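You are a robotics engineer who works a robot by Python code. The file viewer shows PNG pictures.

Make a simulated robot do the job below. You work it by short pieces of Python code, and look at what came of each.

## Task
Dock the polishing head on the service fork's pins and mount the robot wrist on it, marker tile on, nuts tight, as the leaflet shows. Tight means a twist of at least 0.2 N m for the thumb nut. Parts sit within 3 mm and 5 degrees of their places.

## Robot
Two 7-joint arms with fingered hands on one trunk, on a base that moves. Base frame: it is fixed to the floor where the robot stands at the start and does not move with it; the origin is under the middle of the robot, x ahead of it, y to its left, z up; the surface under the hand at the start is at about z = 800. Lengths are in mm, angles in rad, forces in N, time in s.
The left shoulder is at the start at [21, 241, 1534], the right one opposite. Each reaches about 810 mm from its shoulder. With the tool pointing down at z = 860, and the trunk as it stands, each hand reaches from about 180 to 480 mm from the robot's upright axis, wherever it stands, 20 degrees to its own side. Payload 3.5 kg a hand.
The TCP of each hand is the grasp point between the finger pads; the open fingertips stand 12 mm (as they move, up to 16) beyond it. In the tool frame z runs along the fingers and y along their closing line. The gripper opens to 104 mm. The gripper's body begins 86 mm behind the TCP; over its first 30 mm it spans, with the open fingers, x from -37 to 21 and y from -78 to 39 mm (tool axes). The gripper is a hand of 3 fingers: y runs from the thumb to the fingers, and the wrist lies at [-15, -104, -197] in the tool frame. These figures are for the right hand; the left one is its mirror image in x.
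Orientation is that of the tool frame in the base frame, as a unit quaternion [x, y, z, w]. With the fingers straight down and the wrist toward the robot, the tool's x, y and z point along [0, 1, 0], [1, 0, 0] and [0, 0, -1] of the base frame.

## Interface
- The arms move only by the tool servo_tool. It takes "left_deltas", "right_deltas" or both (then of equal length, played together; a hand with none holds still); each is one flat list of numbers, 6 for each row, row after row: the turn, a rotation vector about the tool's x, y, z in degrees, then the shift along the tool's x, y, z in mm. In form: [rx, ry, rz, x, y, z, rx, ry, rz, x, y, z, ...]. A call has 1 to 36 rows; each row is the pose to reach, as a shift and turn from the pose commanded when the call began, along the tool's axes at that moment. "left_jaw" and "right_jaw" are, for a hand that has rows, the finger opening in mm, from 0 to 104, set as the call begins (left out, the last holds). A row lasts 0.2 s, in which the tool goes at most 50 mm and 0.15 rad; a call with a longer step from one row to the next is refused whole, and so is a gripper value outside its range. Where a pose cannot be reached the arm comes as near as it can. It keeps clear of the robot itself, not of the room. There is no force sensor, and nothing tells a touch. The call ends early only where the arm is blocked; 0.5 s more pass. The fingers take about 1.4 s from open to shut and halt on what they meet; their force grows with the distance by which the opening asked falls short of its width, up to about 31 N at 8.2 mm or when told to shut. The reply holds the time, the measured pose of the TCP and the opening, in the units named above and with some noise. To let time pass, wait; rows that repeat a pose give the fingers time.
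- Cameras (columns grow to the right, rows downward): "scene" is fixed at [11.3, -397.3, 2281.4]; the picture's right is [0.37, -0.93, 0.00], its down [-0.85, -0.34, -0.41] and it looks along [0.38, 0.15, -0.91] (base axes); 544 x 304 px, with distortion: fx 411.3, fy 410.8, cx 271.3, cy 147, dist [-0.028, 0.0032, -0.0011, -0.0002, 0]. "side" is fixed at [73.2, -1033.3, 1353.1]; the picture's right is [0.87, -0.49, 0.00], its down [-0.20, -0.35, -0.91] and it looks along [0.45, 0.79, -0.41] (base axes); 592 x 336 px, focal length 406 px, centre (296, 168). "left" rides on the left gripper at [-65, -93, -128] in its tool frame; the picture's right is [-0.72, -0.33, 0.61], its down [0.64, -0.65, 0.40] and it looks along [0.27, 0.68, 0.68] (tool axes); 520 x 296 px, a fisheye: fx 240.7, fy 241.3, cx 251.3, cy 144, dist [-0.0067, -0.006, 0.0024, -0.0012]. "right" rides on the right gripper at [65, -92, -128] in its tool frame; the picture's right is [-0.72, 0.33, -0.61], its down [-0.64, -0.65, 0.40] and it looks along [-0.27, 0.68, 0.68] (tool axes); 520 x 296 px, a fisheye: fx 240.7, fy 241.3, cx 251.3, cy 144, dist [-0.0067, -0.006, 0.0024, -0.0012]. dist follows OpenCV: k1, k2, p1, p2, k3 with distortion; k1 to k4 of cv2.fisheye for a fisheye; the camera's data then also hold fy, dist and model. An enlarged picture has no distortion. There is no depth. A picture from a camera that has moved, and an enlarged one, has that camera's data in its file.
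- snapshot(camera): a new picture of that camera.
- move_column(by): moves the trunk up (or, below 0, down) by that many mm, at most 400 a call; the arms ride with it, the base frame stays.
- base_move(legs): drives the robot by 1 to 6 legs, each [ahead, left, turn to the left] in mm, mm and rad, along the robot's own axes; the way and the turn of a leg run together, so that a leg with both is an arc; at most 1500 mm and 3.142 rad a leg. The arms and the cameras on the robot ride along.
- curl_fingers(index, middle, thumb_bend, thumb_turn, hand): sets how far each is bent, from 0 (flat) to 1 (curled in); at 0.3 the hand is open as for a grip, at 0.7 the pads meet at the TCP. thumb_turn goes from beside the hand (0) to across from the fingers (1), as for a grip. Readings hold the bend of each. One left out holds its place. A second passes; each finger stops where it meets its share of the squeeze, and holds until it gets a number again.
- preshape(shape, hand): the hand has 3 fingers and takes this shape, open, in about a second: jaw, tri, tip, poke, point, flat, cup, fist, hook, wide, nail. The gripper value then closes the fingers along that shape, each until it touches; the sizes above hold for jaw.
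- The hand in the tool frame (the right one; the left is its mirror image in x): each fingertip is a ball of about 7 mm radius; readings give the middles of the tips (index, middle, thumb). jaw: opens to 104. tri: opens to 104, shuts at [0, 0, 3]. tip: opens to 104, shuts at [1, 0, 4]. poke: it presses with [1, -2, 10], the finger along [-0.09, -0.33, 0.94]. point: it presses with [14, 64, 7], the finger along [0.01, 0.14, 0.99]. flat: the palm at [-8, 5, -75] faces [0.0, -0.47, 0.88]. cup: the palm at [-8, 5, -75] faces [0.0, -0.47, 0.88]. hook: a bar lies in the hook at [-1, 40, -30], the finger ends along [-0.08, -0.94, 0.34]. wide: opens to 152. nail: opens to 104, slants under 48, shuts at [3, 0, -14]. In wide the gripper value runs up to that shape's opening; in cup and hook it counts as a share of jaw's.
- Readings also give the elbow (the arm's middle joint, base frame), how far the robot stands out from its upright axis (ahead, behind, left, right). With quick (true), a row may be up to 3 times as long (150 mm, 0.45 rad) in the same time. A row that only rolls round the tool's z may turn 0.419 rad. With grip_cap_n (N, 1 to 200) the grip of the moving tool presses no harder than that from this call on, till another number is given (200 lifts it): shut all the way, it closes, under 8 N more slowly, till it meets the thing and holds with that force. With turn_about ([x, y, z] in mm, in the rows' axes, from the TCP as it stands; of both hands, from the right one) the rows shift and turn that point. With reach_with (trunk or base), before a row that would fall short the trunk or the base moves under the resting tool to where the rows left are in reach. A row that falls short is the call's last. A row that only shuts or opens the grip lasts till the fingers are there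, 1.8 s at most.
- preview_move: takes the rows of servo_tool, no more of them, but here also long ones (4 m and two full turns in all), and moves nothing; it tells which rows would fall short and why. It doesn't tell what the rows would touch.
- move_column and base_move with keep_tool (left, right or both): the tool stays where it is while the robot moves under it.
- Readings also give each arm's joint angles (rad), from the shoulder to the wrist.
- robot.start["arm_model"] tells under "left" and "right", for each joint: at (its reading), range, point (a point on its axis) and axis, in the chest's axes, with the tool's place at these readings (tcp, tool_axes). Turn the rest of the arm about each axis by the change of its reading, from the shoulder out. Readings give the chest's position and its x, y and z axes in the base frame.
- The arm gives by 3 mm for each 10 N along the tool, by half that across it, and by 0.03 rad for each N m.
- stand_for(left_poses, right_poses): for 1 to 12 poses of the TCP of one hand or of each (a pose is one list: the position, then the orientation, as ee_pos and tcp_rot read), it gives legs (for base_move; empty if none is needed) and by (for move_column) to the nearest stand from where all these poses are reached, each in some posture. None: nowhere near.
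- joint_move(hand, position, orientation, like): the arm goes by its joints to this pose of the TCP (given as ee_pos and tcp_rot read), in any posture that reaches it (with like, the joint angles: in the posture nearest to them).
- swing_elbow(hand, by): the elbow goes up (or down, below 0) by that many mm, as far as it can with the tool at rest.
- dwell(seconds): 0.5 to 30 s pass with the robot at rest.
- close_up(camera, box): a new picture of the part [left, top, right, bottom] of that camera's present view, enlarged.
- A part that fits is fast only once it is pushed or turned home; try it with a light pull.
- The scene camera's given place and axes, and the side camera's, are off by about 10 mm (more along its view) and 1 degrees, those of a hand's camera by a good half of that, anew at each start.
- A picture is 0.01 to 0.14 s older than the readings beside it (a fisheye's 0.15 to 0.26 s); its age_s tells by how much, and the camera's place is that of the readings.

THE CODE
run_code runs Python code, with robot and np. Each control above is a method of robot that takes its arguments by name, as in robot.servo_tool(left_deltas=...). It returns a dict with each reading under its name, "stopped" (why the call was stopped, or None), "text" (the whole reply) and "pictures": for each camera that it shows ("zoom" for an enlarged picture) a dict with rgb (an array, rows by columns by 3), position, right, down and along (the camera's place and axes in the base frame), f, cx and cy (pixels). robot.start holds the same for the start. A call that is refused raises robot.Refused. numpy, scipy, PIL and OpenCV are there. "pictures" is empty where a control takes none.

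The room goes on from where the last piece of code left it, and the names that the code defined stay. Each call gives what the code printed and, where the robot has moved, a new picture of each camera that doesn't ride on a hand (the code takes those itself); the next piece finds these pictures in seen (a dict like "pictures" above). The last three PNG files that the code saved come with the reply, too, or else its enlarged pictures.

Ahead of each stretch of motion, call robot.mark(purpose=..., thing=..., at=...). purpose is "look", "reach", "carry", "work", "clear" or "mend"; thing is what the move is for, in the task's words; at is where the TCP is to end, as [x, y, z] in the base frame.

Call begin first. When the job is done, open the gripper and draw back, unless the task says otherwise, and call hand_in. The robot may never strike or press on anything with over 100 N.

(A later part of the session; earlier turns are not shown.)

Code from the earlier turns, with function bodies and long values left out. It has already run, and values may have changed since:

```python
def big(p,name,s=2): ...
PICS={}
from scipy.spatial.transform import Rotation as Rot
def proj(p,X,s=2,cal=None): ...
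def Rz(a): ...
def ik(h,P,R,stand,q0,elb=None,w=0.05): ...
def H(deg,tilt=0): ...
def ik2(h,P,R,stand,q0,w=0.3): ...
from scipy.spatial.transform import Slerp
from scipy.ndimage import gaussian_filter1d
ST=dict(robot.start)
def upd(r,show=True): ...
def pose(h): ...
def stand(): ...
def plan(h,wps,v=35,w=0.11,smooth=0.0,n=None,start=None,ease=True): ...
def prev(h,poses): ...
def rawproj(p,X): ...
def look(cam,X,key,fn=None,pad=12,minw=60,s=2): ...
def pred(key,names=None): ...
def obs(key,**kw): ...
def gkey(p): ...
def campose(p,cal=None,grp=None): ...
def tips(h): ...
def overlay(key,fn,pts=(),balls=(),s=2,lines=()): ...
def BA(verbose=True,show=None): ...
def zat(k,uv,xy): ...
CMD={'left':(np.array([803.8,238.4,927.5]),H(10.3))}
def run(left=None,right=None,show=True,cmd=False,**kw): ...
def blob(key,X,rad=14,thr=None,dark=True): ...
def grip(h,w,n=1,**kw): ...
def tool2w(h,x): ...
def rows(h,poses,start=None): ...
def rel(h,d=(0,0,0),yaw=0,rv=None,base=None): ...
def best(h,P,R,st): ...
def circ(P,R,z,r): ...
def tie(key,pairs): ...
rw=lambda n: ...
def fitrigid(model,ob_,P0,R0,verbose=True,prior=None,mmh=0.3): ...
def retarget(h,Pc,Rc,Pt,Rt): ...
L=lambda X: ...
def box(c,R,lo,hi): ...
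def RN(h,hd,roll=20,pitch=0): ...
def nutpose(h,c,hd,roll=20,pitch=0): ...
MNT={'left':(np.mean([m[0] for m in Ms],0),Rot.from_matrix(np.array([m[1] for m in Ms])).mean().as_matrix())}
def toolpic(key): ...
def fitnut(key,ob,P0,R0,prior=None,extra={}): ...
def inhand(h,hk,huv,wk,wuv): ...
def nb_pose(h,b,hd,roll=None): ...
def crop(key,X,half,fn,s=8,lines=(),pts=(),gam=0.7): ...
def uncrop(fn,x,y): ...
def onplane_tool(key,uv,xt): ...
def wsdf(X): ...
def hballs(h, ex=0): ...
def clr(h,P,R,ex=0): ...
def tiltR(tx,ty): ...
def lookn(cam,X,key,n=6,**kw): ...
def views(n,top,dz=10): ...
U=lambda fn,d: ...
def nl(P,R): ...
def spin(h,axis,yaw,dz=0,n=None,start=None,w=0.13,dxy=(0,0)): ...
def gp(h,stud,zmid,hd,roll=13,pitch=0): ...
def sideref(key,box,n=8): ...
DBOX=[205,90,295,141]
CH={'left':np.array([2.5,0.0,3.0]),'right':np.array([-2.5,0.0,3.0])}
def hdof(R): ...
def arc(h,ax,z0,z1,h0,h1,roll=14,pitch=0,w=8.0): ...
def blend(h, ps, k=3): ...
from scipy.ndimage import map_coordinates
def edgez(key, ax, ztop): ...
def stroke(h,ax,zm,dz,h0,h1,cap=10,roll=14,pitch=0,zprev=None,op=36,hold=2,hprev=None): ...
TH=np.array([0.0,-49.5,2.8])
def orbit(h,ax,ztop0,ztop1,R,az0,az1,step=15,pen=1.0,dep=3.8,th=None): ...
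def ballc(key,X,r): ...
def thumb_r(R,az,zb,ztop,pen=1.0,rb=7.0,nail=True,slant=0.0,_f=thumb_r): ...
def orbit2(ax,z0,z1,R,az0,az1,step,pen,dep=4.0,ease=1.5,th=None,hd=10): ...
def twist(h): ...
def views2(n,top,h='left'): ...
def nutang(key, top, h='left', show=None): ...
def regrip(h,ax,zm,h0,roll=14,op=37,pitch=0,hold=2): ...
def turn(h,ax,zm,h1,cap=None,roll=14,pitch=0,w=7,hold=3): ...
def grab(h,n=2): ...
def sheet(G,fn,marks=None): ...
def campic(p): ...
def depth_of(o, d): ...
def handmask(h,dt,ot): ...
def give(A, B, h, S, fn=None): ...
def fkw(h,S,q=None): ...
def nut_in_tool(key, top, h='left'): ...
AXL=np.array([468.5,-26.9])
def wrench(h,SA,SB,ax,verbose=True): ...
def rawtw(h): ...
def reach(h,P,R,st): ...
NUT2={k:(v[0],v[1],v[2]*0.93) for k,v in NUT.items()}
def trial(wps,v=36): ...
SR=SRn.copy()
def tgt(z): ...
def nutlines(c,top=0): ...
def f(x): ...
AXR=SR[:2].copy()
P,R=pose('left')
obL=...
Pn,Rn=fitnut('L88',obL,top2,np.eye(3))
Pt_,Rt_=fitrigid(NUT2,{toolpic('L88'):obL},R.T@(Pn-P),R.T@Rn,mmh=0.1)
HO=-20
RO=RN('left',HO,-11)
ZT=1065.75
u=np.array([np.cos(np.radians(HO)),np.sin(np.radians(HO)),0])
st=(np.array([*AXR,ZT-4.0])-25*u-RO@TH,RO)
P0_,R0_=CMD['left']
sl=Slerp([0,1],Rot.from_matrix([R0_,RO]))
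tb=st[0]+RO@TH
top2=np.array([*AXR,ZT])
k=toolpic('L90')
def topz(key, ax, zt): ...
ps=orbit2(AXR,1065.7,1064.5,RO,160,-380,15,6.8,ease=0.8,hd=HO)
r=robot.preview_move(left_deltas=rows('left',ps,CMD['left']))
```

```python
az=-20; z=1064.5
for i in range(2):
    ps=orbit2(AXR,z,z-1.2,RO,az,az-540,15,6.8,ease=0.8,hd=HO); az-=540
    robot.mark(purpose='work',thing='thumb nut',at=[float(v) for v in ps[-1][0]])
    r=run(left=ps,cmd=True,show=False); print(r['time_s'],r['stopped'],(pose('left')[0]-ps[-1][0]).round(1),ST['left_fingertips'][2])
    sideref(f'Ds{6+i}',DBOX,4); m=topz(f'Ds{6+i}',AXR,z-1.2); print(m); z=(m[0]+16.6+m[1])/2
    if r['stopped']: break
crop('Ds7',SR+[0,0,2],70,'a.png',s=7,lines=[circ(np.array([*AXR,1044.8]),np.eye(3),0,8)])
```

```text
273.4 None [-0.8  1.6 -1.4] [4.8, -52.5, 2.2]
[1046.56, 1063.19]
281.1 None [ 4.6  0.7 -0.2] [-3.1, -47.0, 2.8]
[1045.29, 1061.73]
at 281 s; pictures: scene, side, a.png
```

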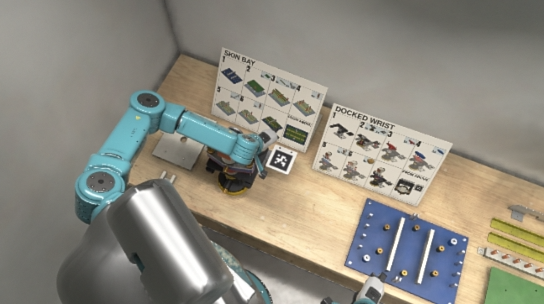

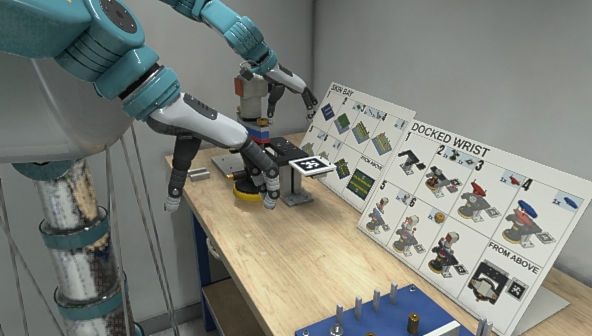

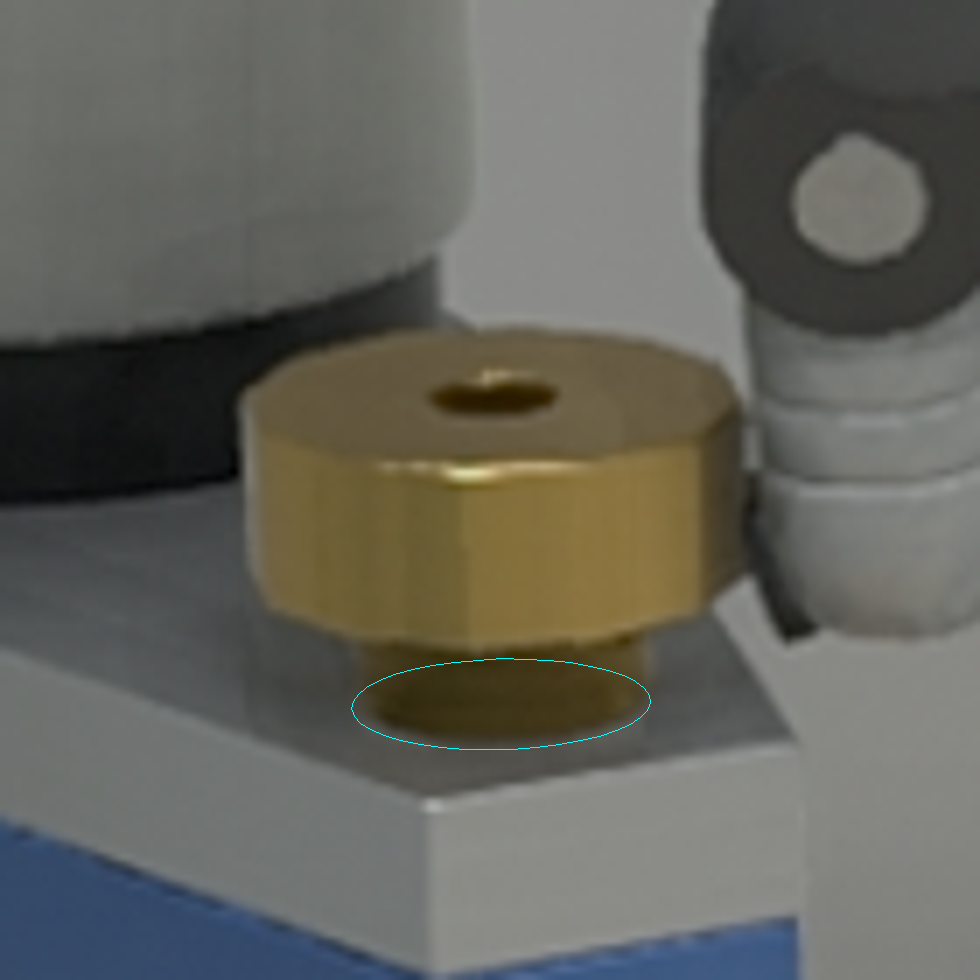

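```python
ps=orbit2(AXR,1061.8,1061.5,RO,-20,-200,15,6.6,ease=0.8,hd=HO)
robot.mark(purpose='work',thing='thumb nut',at=[float(v) for v in ps[-1][0]])
r=run(left=ps,cmd=True,show=False); twist('left')
sideref('Ds8',DBOX,6); print(topz('Ds8',AXR,1061.5))
crop('Ds8',SR+[0,0,2],70,'a.png',s=7,lines=[circ(np.array([*AXR,1044.8]),np.eye(3),0,8)])
```

```text
pos err [-2.2 -2.3  1.4] rot err deg [-0.3   0.41  0.15] -> about z 0.09 N m [[-5.6, 49.3, 5.9], [11.5, 48.5, 3.9], [-4.4, -50.4, 3.0]] [0.37, 0.37, 0.39, 0.96]
[1045.21, 1061.64]
at 284 s; pictures: scene, side, a.png
```

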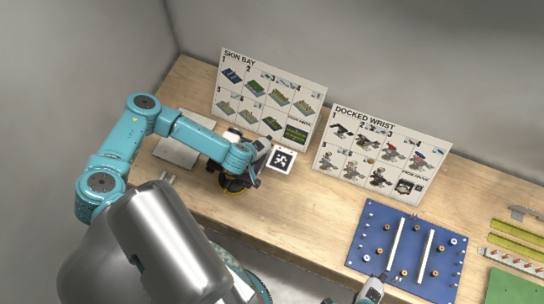

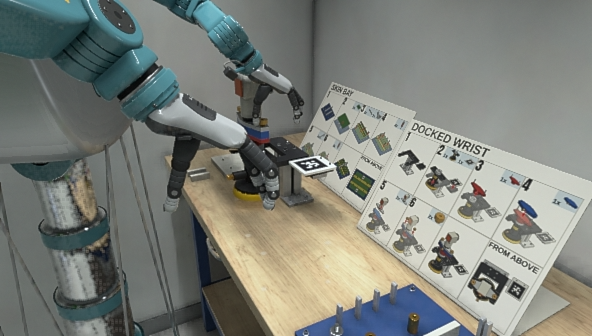

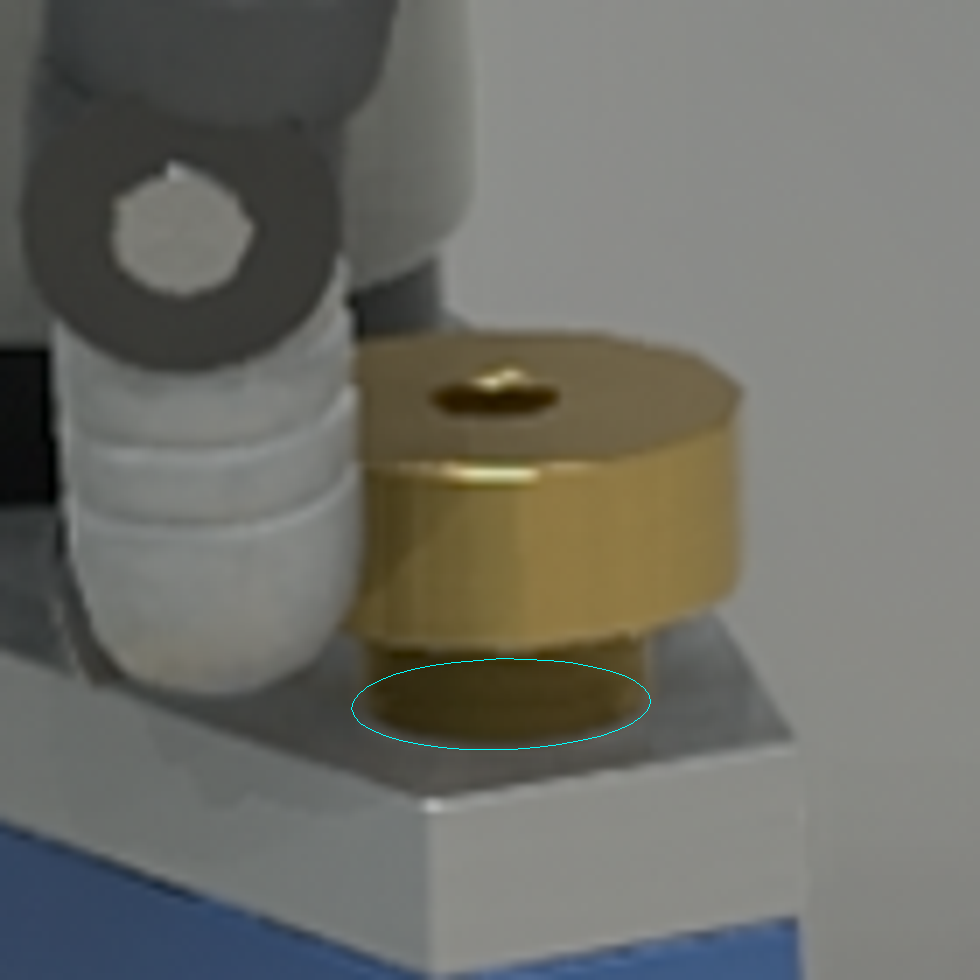

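```python
AXR=AXR+[0.3,-0.1]; top2=np.array([*AXR,1061.6]); CH['left']=np.array([0.0,0,3.0]); ZM=1057.0; RL=-12
P0_,R0_=CMD['left']; g=gp('left',AXR,ZM,25,RL); ps=[]
for k,hd in ((0.3,-20),(0.6,-19),(0.85,-14),(1,-6.5),(1,1.5),(1,9.5),(1,17),(1,22.5),(1,25)):
    P,R=gp('left',AXR,ZM,hd,RL); P1=gp('left',AXR,ZM,-20,RL)[0]
    ps.append((P+(1-k)*(P0_-P1),R))
print([float(clr('left',*p_,e)[0]) for p_,e in zip(ps,(25,18,10,7,7,7,7,7,7))])
r=robot.preview_move(left_deltas=rows('left',ps,CMD['left'])); print(r['text'][:60])
if 'every row' in r['text']:
    robot.mark(purpose='reach',thing='thumb nut',at=[float(v) for v in g[0]])
    run(left=ps,cmd=True,left_jaw=38); twist('left'); print('free',rawtw('left'))
    look('left',[top2],'L91',pad=50,minw=120); nutang('L91',top2,show='c.png'); nut_in_tool('L91',top2)
    tp=[CMD['left'][0]+CMD['left'][1]@np.array(t) for t in ([-5.8,26.5,3.8],[11.1,26.5,3.8],[0,-27,3])]
    sideref('Ds9',DBOX,3); overlay('Ds9','a.png',balls=[(t,7.6) for t in tp],lines=nutlines(top2))
```

```text
[26.1, 23.1, 22.7, 24.8, 25.8, 20.4, 14.6, 10.5, 8.7]
every row is in reach
left fingertips at the last pose, as n
t 286.2 stopped None
left [ 468.6 -162.6 1059.1] hd 24.92 z [ -9.3  18.7 -97.8] w 37.6 q [ 0.93  0.45 -1.43  1.76  0.46 -1.98  1.9 ] elb [ 382.   45. 1285.]
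right [ 203.8 -606.4 1113.4] hd -20.11 z [   0.    0. -100.] w 103.9 q [ 0.02  1.55 -0.66  2.44  0.34 -0.92  1.34] elb [-118. -714. 1428.]
pos err [ 1.6  1.4 -0.8] rot err deg [-0.1   0.32 -0.08] -> about z -0.04 N m [[-5.1, 26.3, 4.8], [10.6, 26.6, 3.9], [-0.3, -27.8, 3.0]] [0.55, 0.55, 0.56, 1.0]
free [-0.09  0.47 -0.06]
L91 corner angle 10.9 centre [3.6 3.6] R 13.7 inliers 70 101
L91c corner angle 11.0 centre [0.5 0.7] R 13.4 inliers 101 101
at 286 s; pictures: scene, side, c.png, a.png
```

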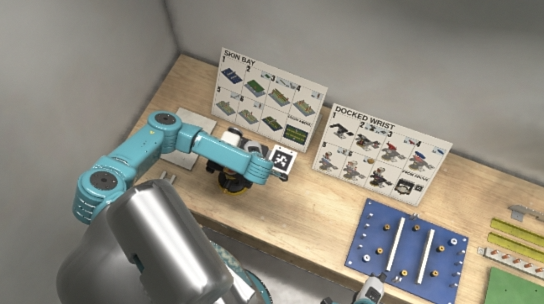

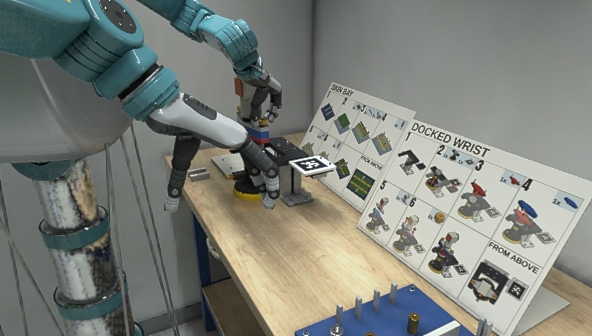

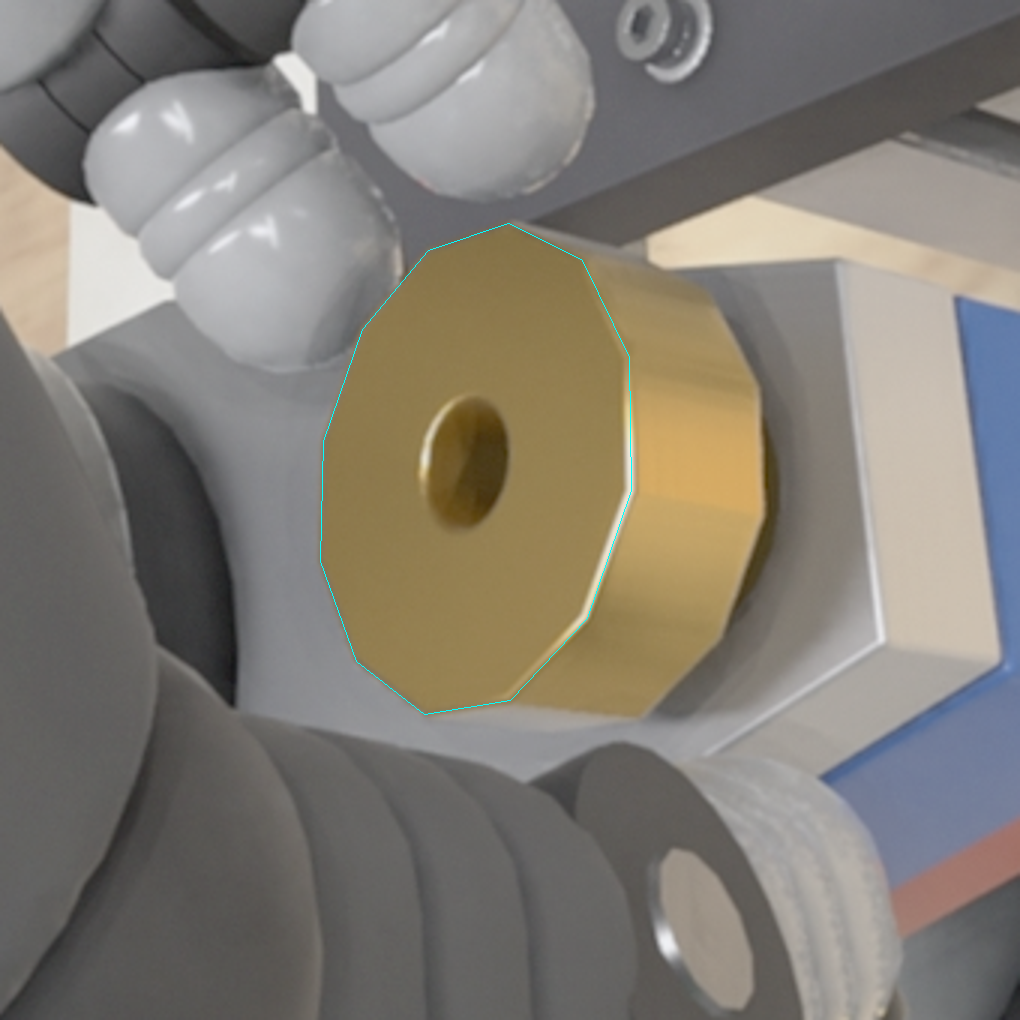

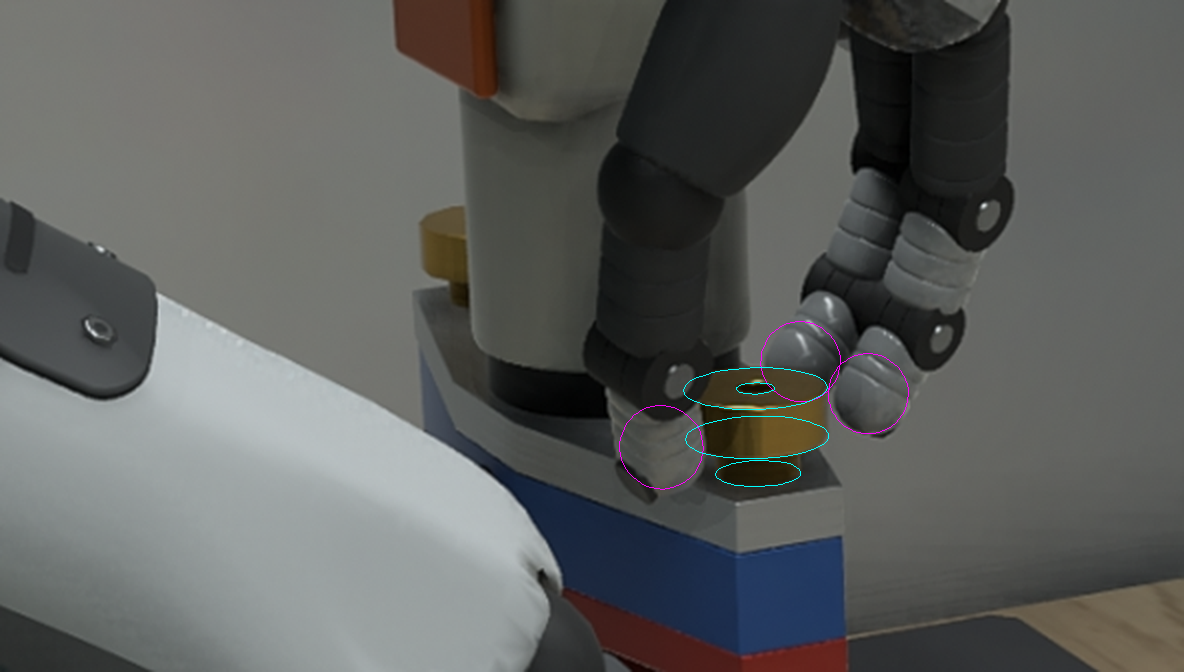

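```python
CMD['left']=(CMD['left'][0]+[-0.3,-0.4,0],CMD['left'][1])
turn('left',AXR,ZM,-8,cap=25,roll=RL,w=6,hold=5); print('loaded',rawtw('left'))
look('left',[top2],'L92',pad=50,minw=120); nutang('L92',top2,show='c.png'); nut_in_tool('L92',top2)
sideref('Ds10',DBOX,3); crop('Ds10',SR+[0,0,2],70,'a.png',s=7)
```

```text
t 289.7 stopped None hd -8.1
pos err [ 0.9  1.8 -1.1] rot err deg [ 0.06  0.19 -0.05] -> about z -0.03 N m [[-4.2, 17.4, 4.1], [12.5, 13.2, 2.6], [-3.4, -17.7, 3.0]] [0.63, 0.66, 0.62, 1.0]
loaded [ 0.11  0.12 -0.05]
L92 corner angle 21.3 centre [3.4 2.5] R 13.6 inliers 48 79
L92c corner angle 21.1 centre [0.7 0.3] R 13.4 inliers 49 80
at 290 s; pictures: scene, side, c.png, a.png
```

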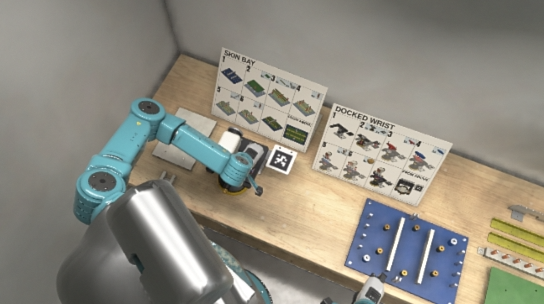

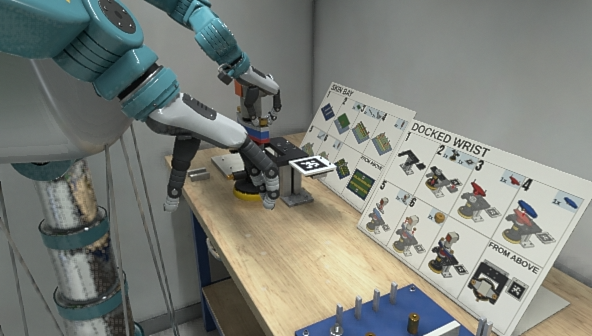

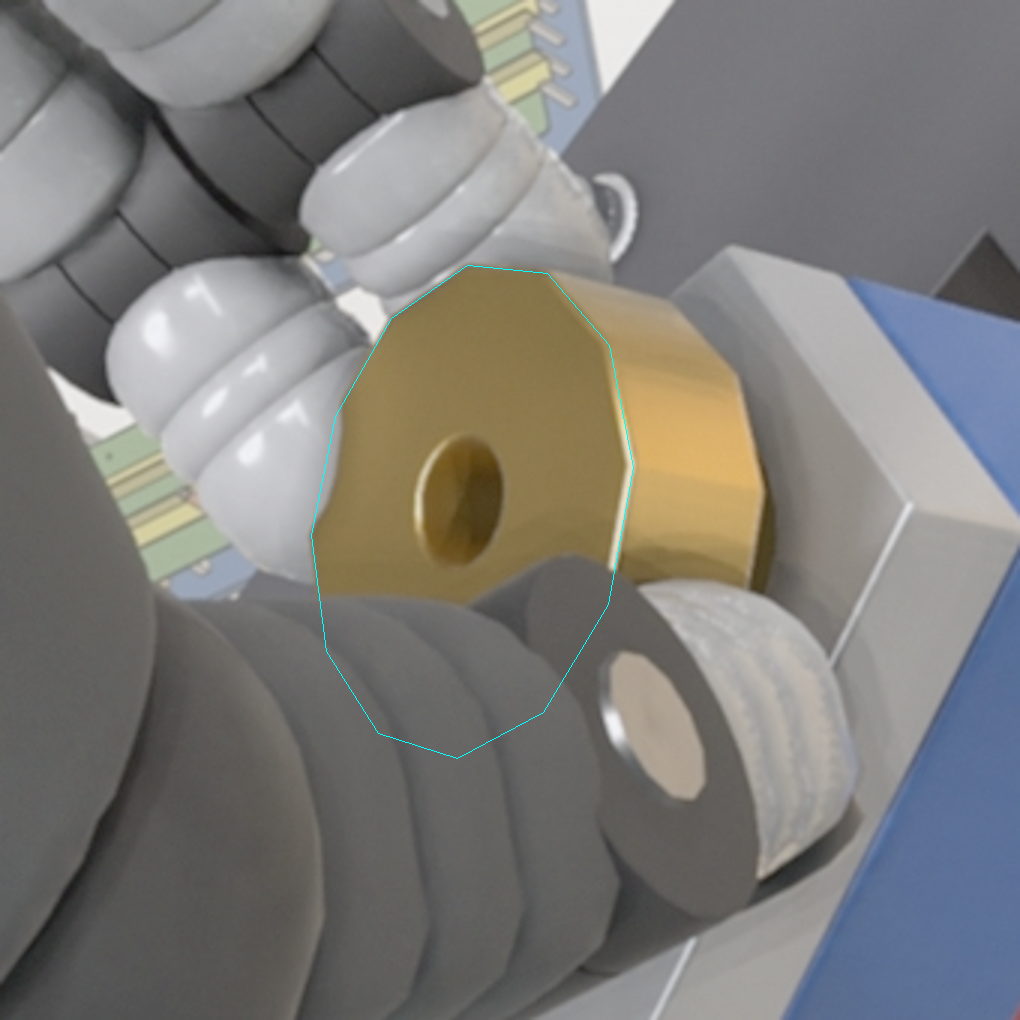

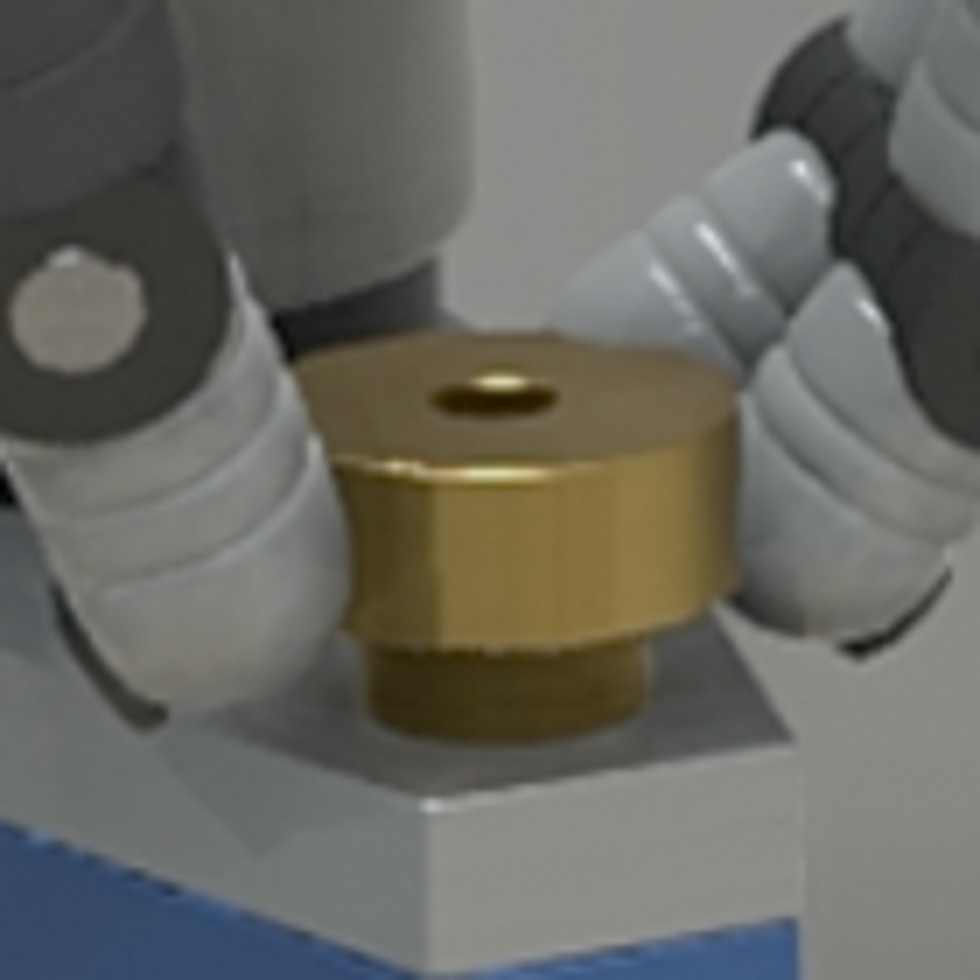

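```python
turn('left',AXR,ZM,-40,roll=RL,w=6); print('loaded',rawtw('left'))
look('left',[top2],'L93',pad=50,minw=120); nutang('L93',top2,show='c.png'); nut_in_tool('L93',top2)
sideref('Ds11',DBOX,3); big(PICS['Ds11'],'a.png',2); STA=dict(ST)
```

```text
t 291.6 stopped None hd -40.1
pos err [-0.   0.9 -1.5] rot err deg [-0.19  0.39 -0.15] -> about z -0.09 N m [[-4.2, 17.4, 4.1], [12.0, 13.5, 4.7], [-1.6, -17.2, 3.3]] [0.63, 0.65, 0.62, 1.0]
loaded [-0.07  0.42 -0.11]
L93 corner angle 22.6 centre [ 6.  -1.6] R 10.4 inliers 44 98
L93c corner angle 15.9 centre [1.5 0.6] R 13.4 inliers 50 94
at 292 s; pictures: scene, side, c.png, a.png
```

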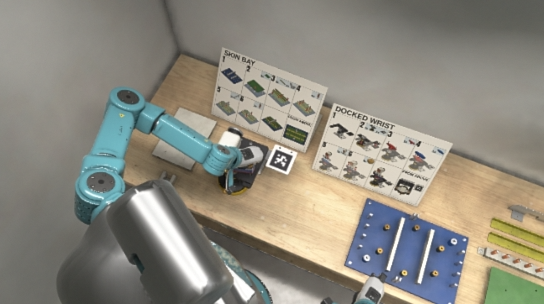

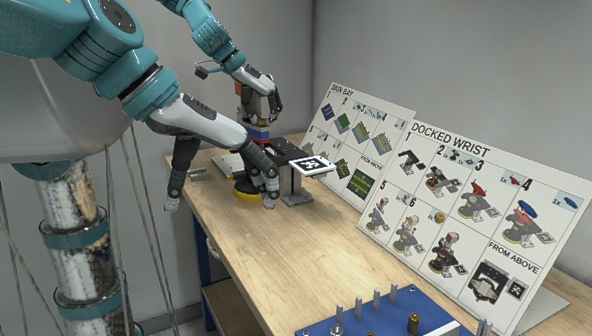

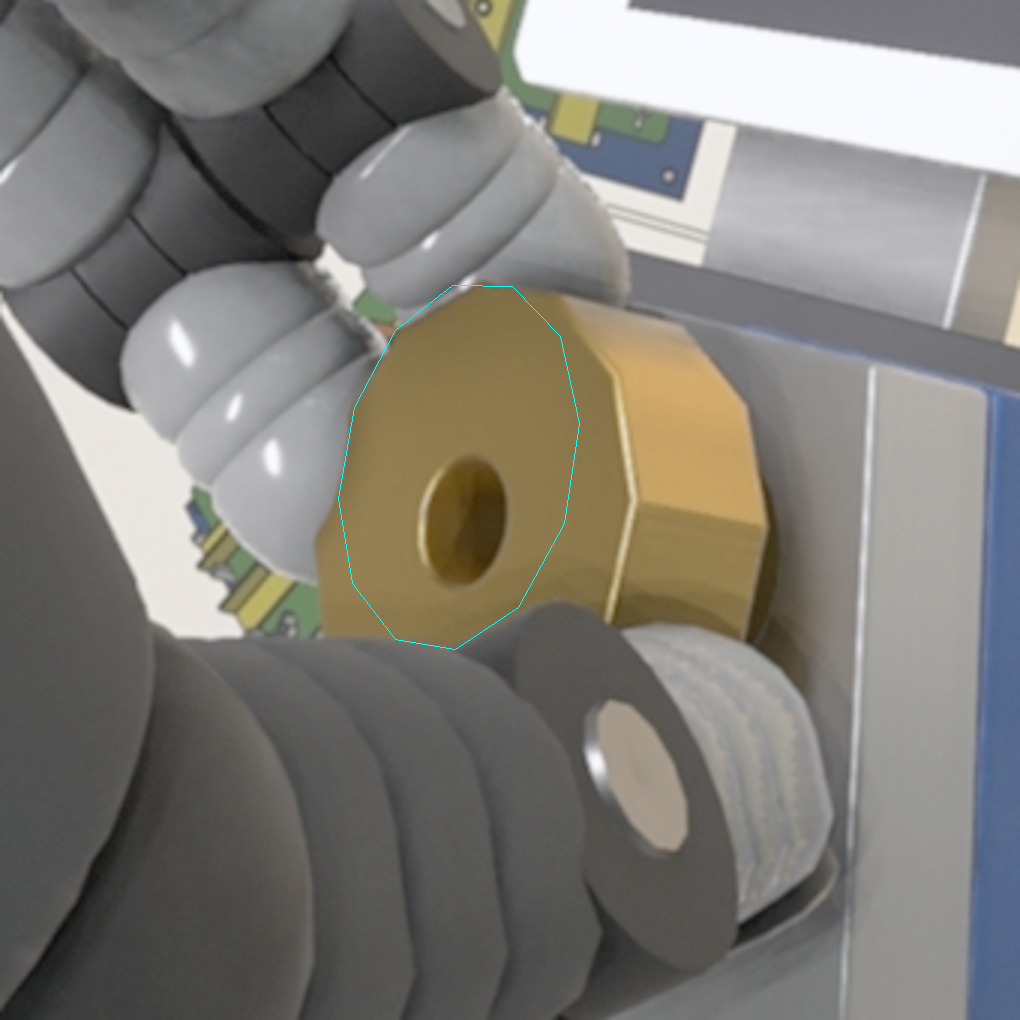

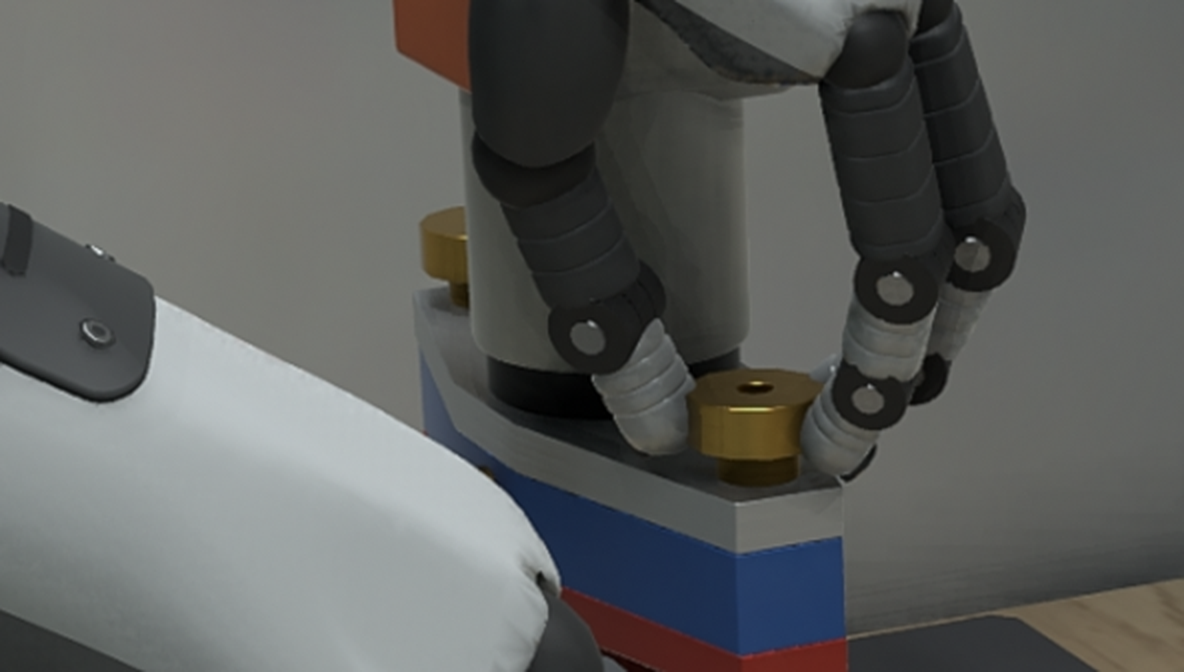

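```python
def nutang2(key,top,h='left',show=None):
    p=PICS[key]; P,R=CMD[h]; Rm=pose(h)[1]; o,Rc=MNT[h]; o=P+Rm@o; Rc=Rm@Rc
    PICS[key+'c']=dict(rgb=p['rgb'],f=p['f'],cx=p['cx'],cy=p['cy'],position=o,right=Rc[:,0],down=Rc[:,1],along=Rc[:,2],cam=h[0]+'t')
    a=nutang(key+'c',top,h)
    if show: crop(key+'c',top,170,show,s=3,gam=.6)
    return a
CMD['left']=(CMD['left'][0]+[-0.4,-0.2,-0.3],CMD['left'][1])
regrip('left',AXR,ZM,23,roll=RL,op=38,hold=2); print('free',rawtw('left'))
look('left',[top2],'L94',pad=50,minw=120); nutang2('L94',top2)
turn('left',AXR,ZM,-10,cap=26,roll=RL,w=6,hold=5); print('loaded',rawtw('left'))
look('left',[top2],'L95',pad=50,minw=120); nutang2('L95',top2,show='c.png')
sideref('Ds12',DBOX,4); print(topz('Ds12',AXR,1061.5))
```

```text
open: stopped None err [ 1.   1.  -0.2]
free [-0.08  0.01 -0.07]
L94c corner angle 18.7 centre [-0.7 -1.1] R 13.4 inliers 102 101
t 298.4 stopped None hd -10.0
pos err [2.2 3.9 0.7] rot err deg [ 0.15  0.14 -0.02] -> about z -0.01 N m [[-6.7, 16.6, 4.5], [11.2, 10.8, 2.6], [-3.9, -18.7, 3.2]] [0.63, 0.68, 0.61, 1.0]
loaded [0.19 0.1  0.03]
L95c corner angle 0.1 centre [-1.5 -1.9] R 13.2 inliers 51 85
[1045.06, 1061.5]
at 298 s; pictures: scene, side, c.png
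```

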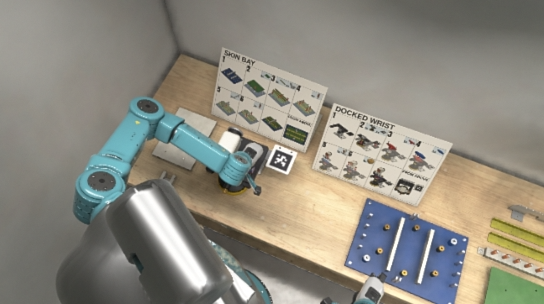

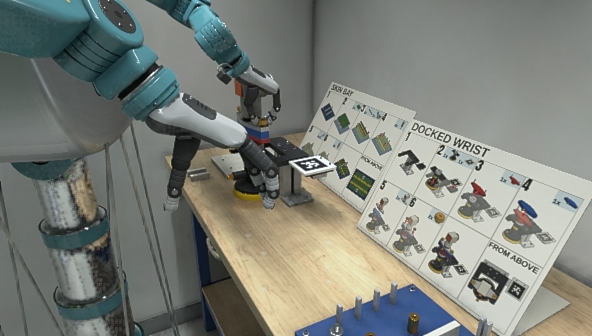

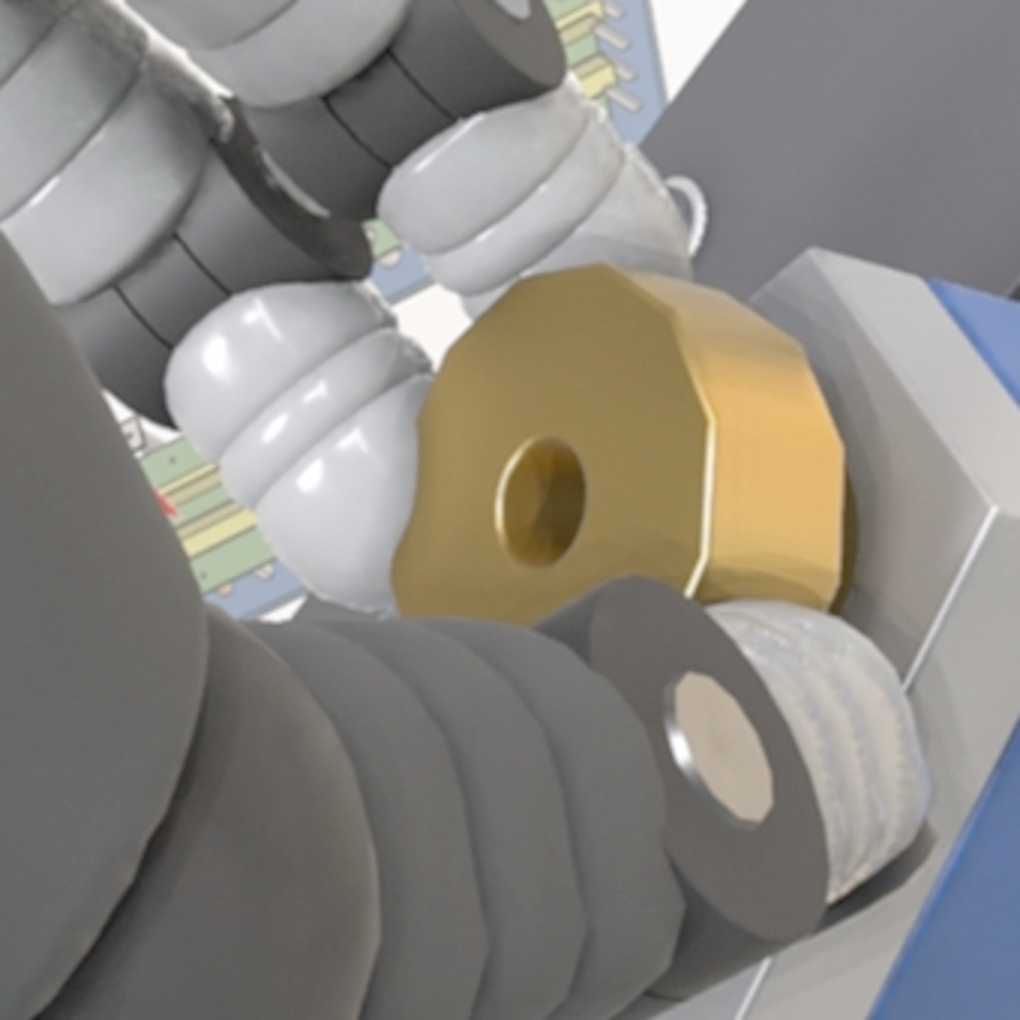

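```python
CMD['left']=(CMD['left'][0]+[0.6,1.0,0],CMD['left'][1])
turn('left',AXR,ZM,-25,roll=RL,w=6); print('loaded',rawtw('left'))
look('left',[top2],'L96',pad=50,minw=120); a1=nutang2('L96',top2,show='b.png')
turn('left',AXR,ZM,-40,roll=RL,w=6); print('loaded',rawtw('left'))
look('left',[top2],'L97',pad=50,minw=120); nutang2('L97',top2,show='c.png')
sideref('Ds13',DBOX,4); print(topz('Ds13',AXR,1061.5)); STA=dict(ST)
```

```text
t 299.6 stopped None hd -25.1
pos err [ 1.3  1.5 -0.5] rot err deg [ 0.15  0.39 -0.1 ] -> about z -0.06 N m [[0.5, 15.5, 4.6], [12.3, 11.5, 4.2], [-0.5, -18.1, 3.0]] [0.63, 0.66, 0.61, 1.0]
loaded [0.04 0.3  0.07]
L96c corner angle 22.6 centre [-1.7 -2.1] R 13.4 inliers 55 93
t 300.9 stopped None hd -39.9
pos err [-0.   0.7 -0.3] rot err deg [-0.26  0.22  0.09] -> about z 0.05 N m [[-7.4, 14.2, 4.0], [11.9, 14.2, 3.2], [2.9, -17.8, 1.8]] [0.65, 0.64, 0.62, 1.0]
loaded [-0.35  0.16 -0.01]
L97c corner angle 8.0 centre [-0.5  0.3] R 13.4 inliers 43 101
[1045.1, 1061.55]
at 301 s; pictures: scene, side, b.png, c.png
```

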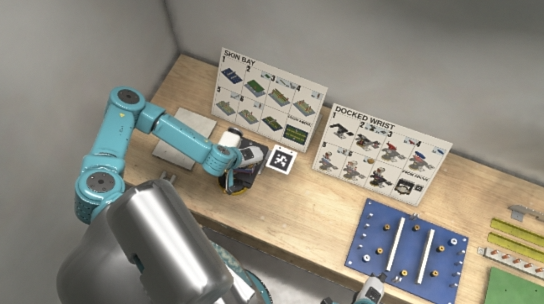

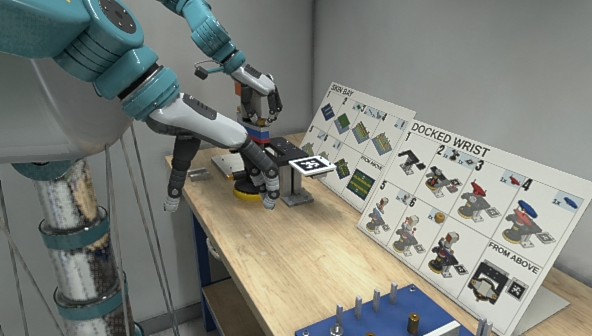

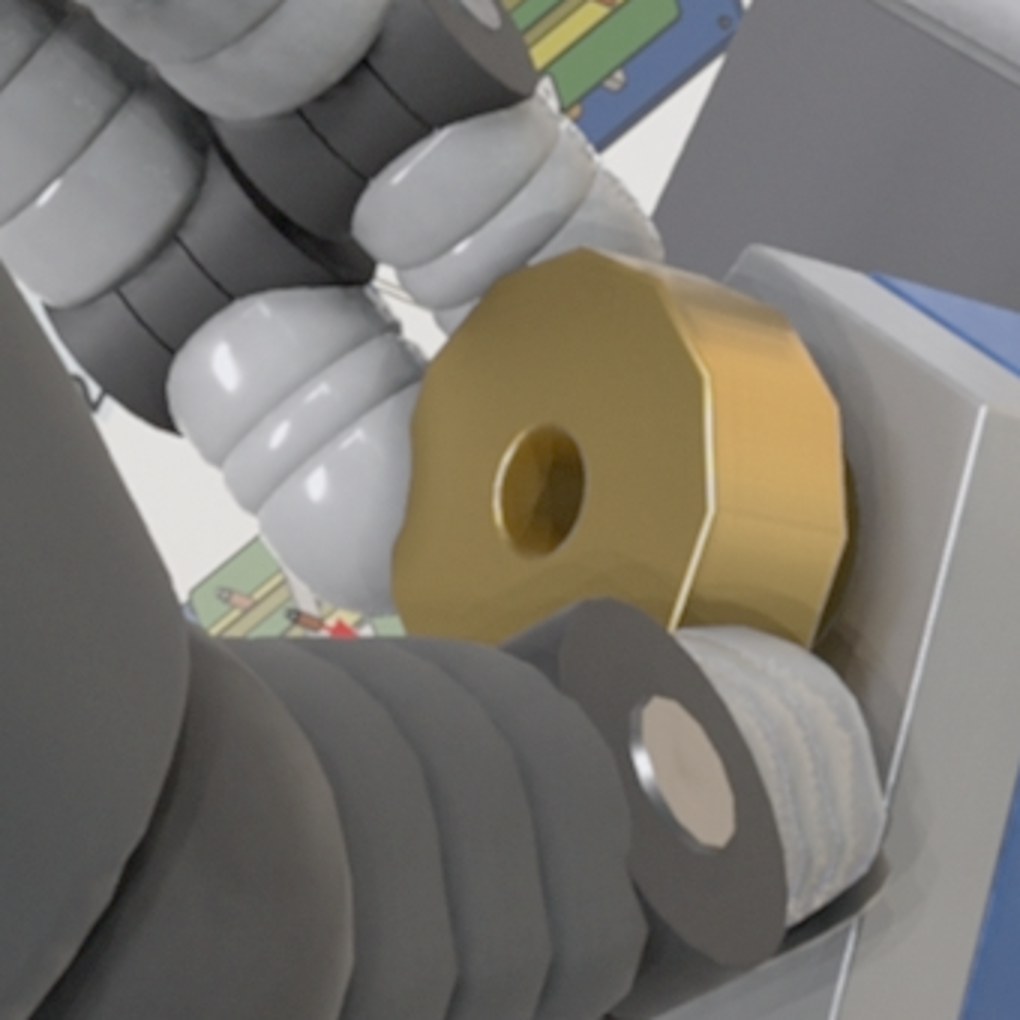

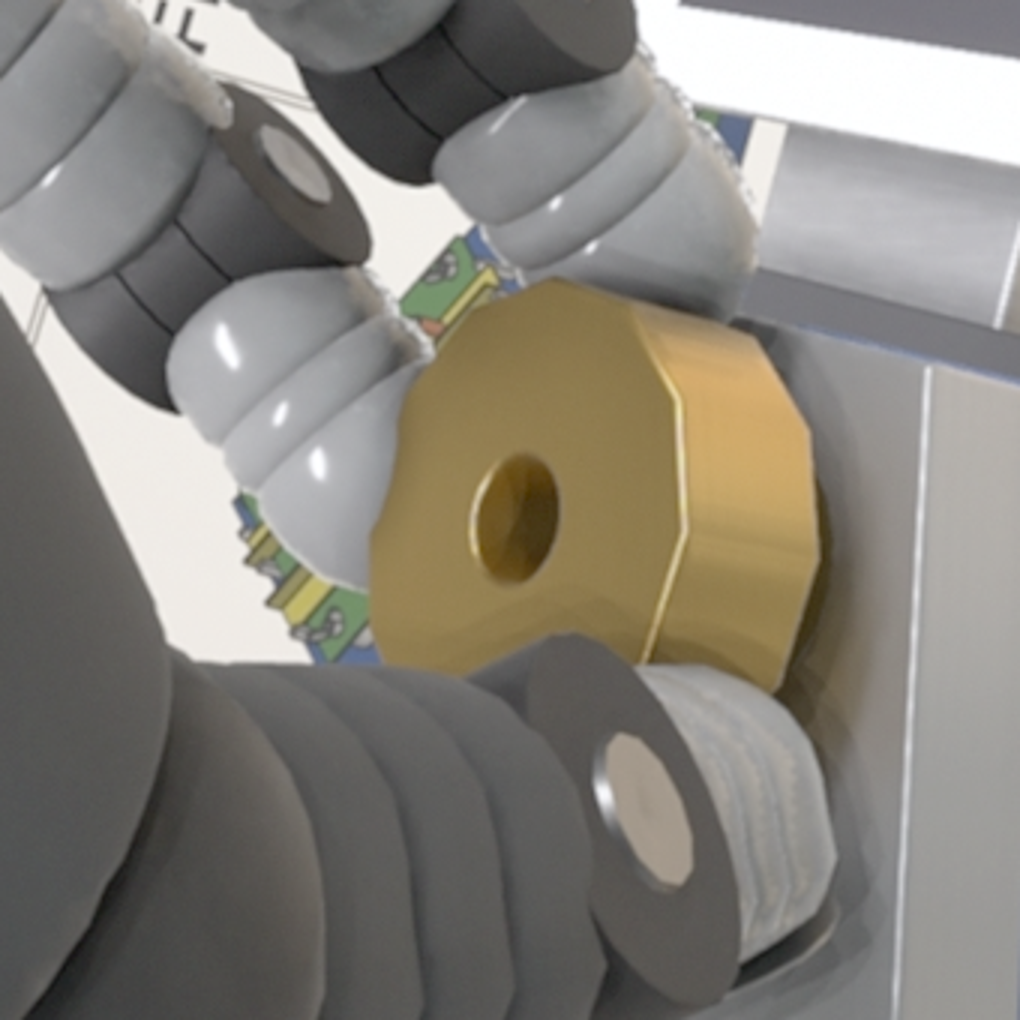

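```python
GA=grab('left'); GAr=grab('right'); STA=dict(ST)
robot.mark(purpose='work',thing='thumb nut',at=[float(v) for v in CMD['left'][0]])
r=robot.servo_tool(left_deltas=[0.]*12,left_jaw=38); upd(r); print('free',rawtw('left'),ST['left_fingertips'])
GB=grab('left'); GBr=grab('right'); STB=dict(ST)
wrench('left',STA,STB,AXR); print((np.array(STA['left_joint angles'])-STB['left_joint angles'])*1000)
xl,Pl=give(GA,GB,'left',STB); xr,Pr=give(GAr,GBr,'right',STB)
look('left',[top2],'L98',pad=50,minw=120); nutang2('L98',top2,show='c.png')
sideref('Ds14',DBOX,6); print(topz('Ds14',AXR,1061.5),edgez('Ds14',AXL,1061.2))
```

```text
t 302.4 stopped None
left [ 467.8 -162.9 1060.7] hd -40.32 z [ 13.3  15.8 -97.8] w 37.1 q [ 1.08  0.83 -1.71  2.09  0.31 -1.19  1.16] elb [ 383.  150. 1342.]
right [ 204.5 -606.6 1112.3] hd -20.20 z [   0.    0. -100.] w 103.9 q [ 0.02  1.55 -0.66  2.44  0.34 -0.92  1.34] elb [-118. -714. 1428.]
free [-0.15  0.03 -0.17] [[-6.1, 25.8, 3.8], [11.3, 25.8, 4.2], [1.1, -27.2, 2.9]]
force on hand [-15.5  -8.8  -8.1] moment [-0.13  0.08  0.1 ] clockwise twist on nut 0.11 N m
[-7. -4.  0.  0. -7. -2.  9.]
left rot deg [-0.1  -0.01  0.77] shift [-0.35 -0.19 -1.25] n 229 inl 161 sd [0.01 0.01 0.  ] [0.05 0.04 0.05]
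right rot deg [-0.02 -0.    0.  ] shift [0.21 0.08 0.2 ] n 274 inl 211 sd [0.01 0.01 0.01] [0.04 0.06 0.11]
L98c corner angle 10.8 centre [-3.4 -1.5] R 15.5 inliers 45 101
[1045.2, 1061.64] [1045.2, 1061.7]
at 302 s; pictures: scene, side, c.png
```

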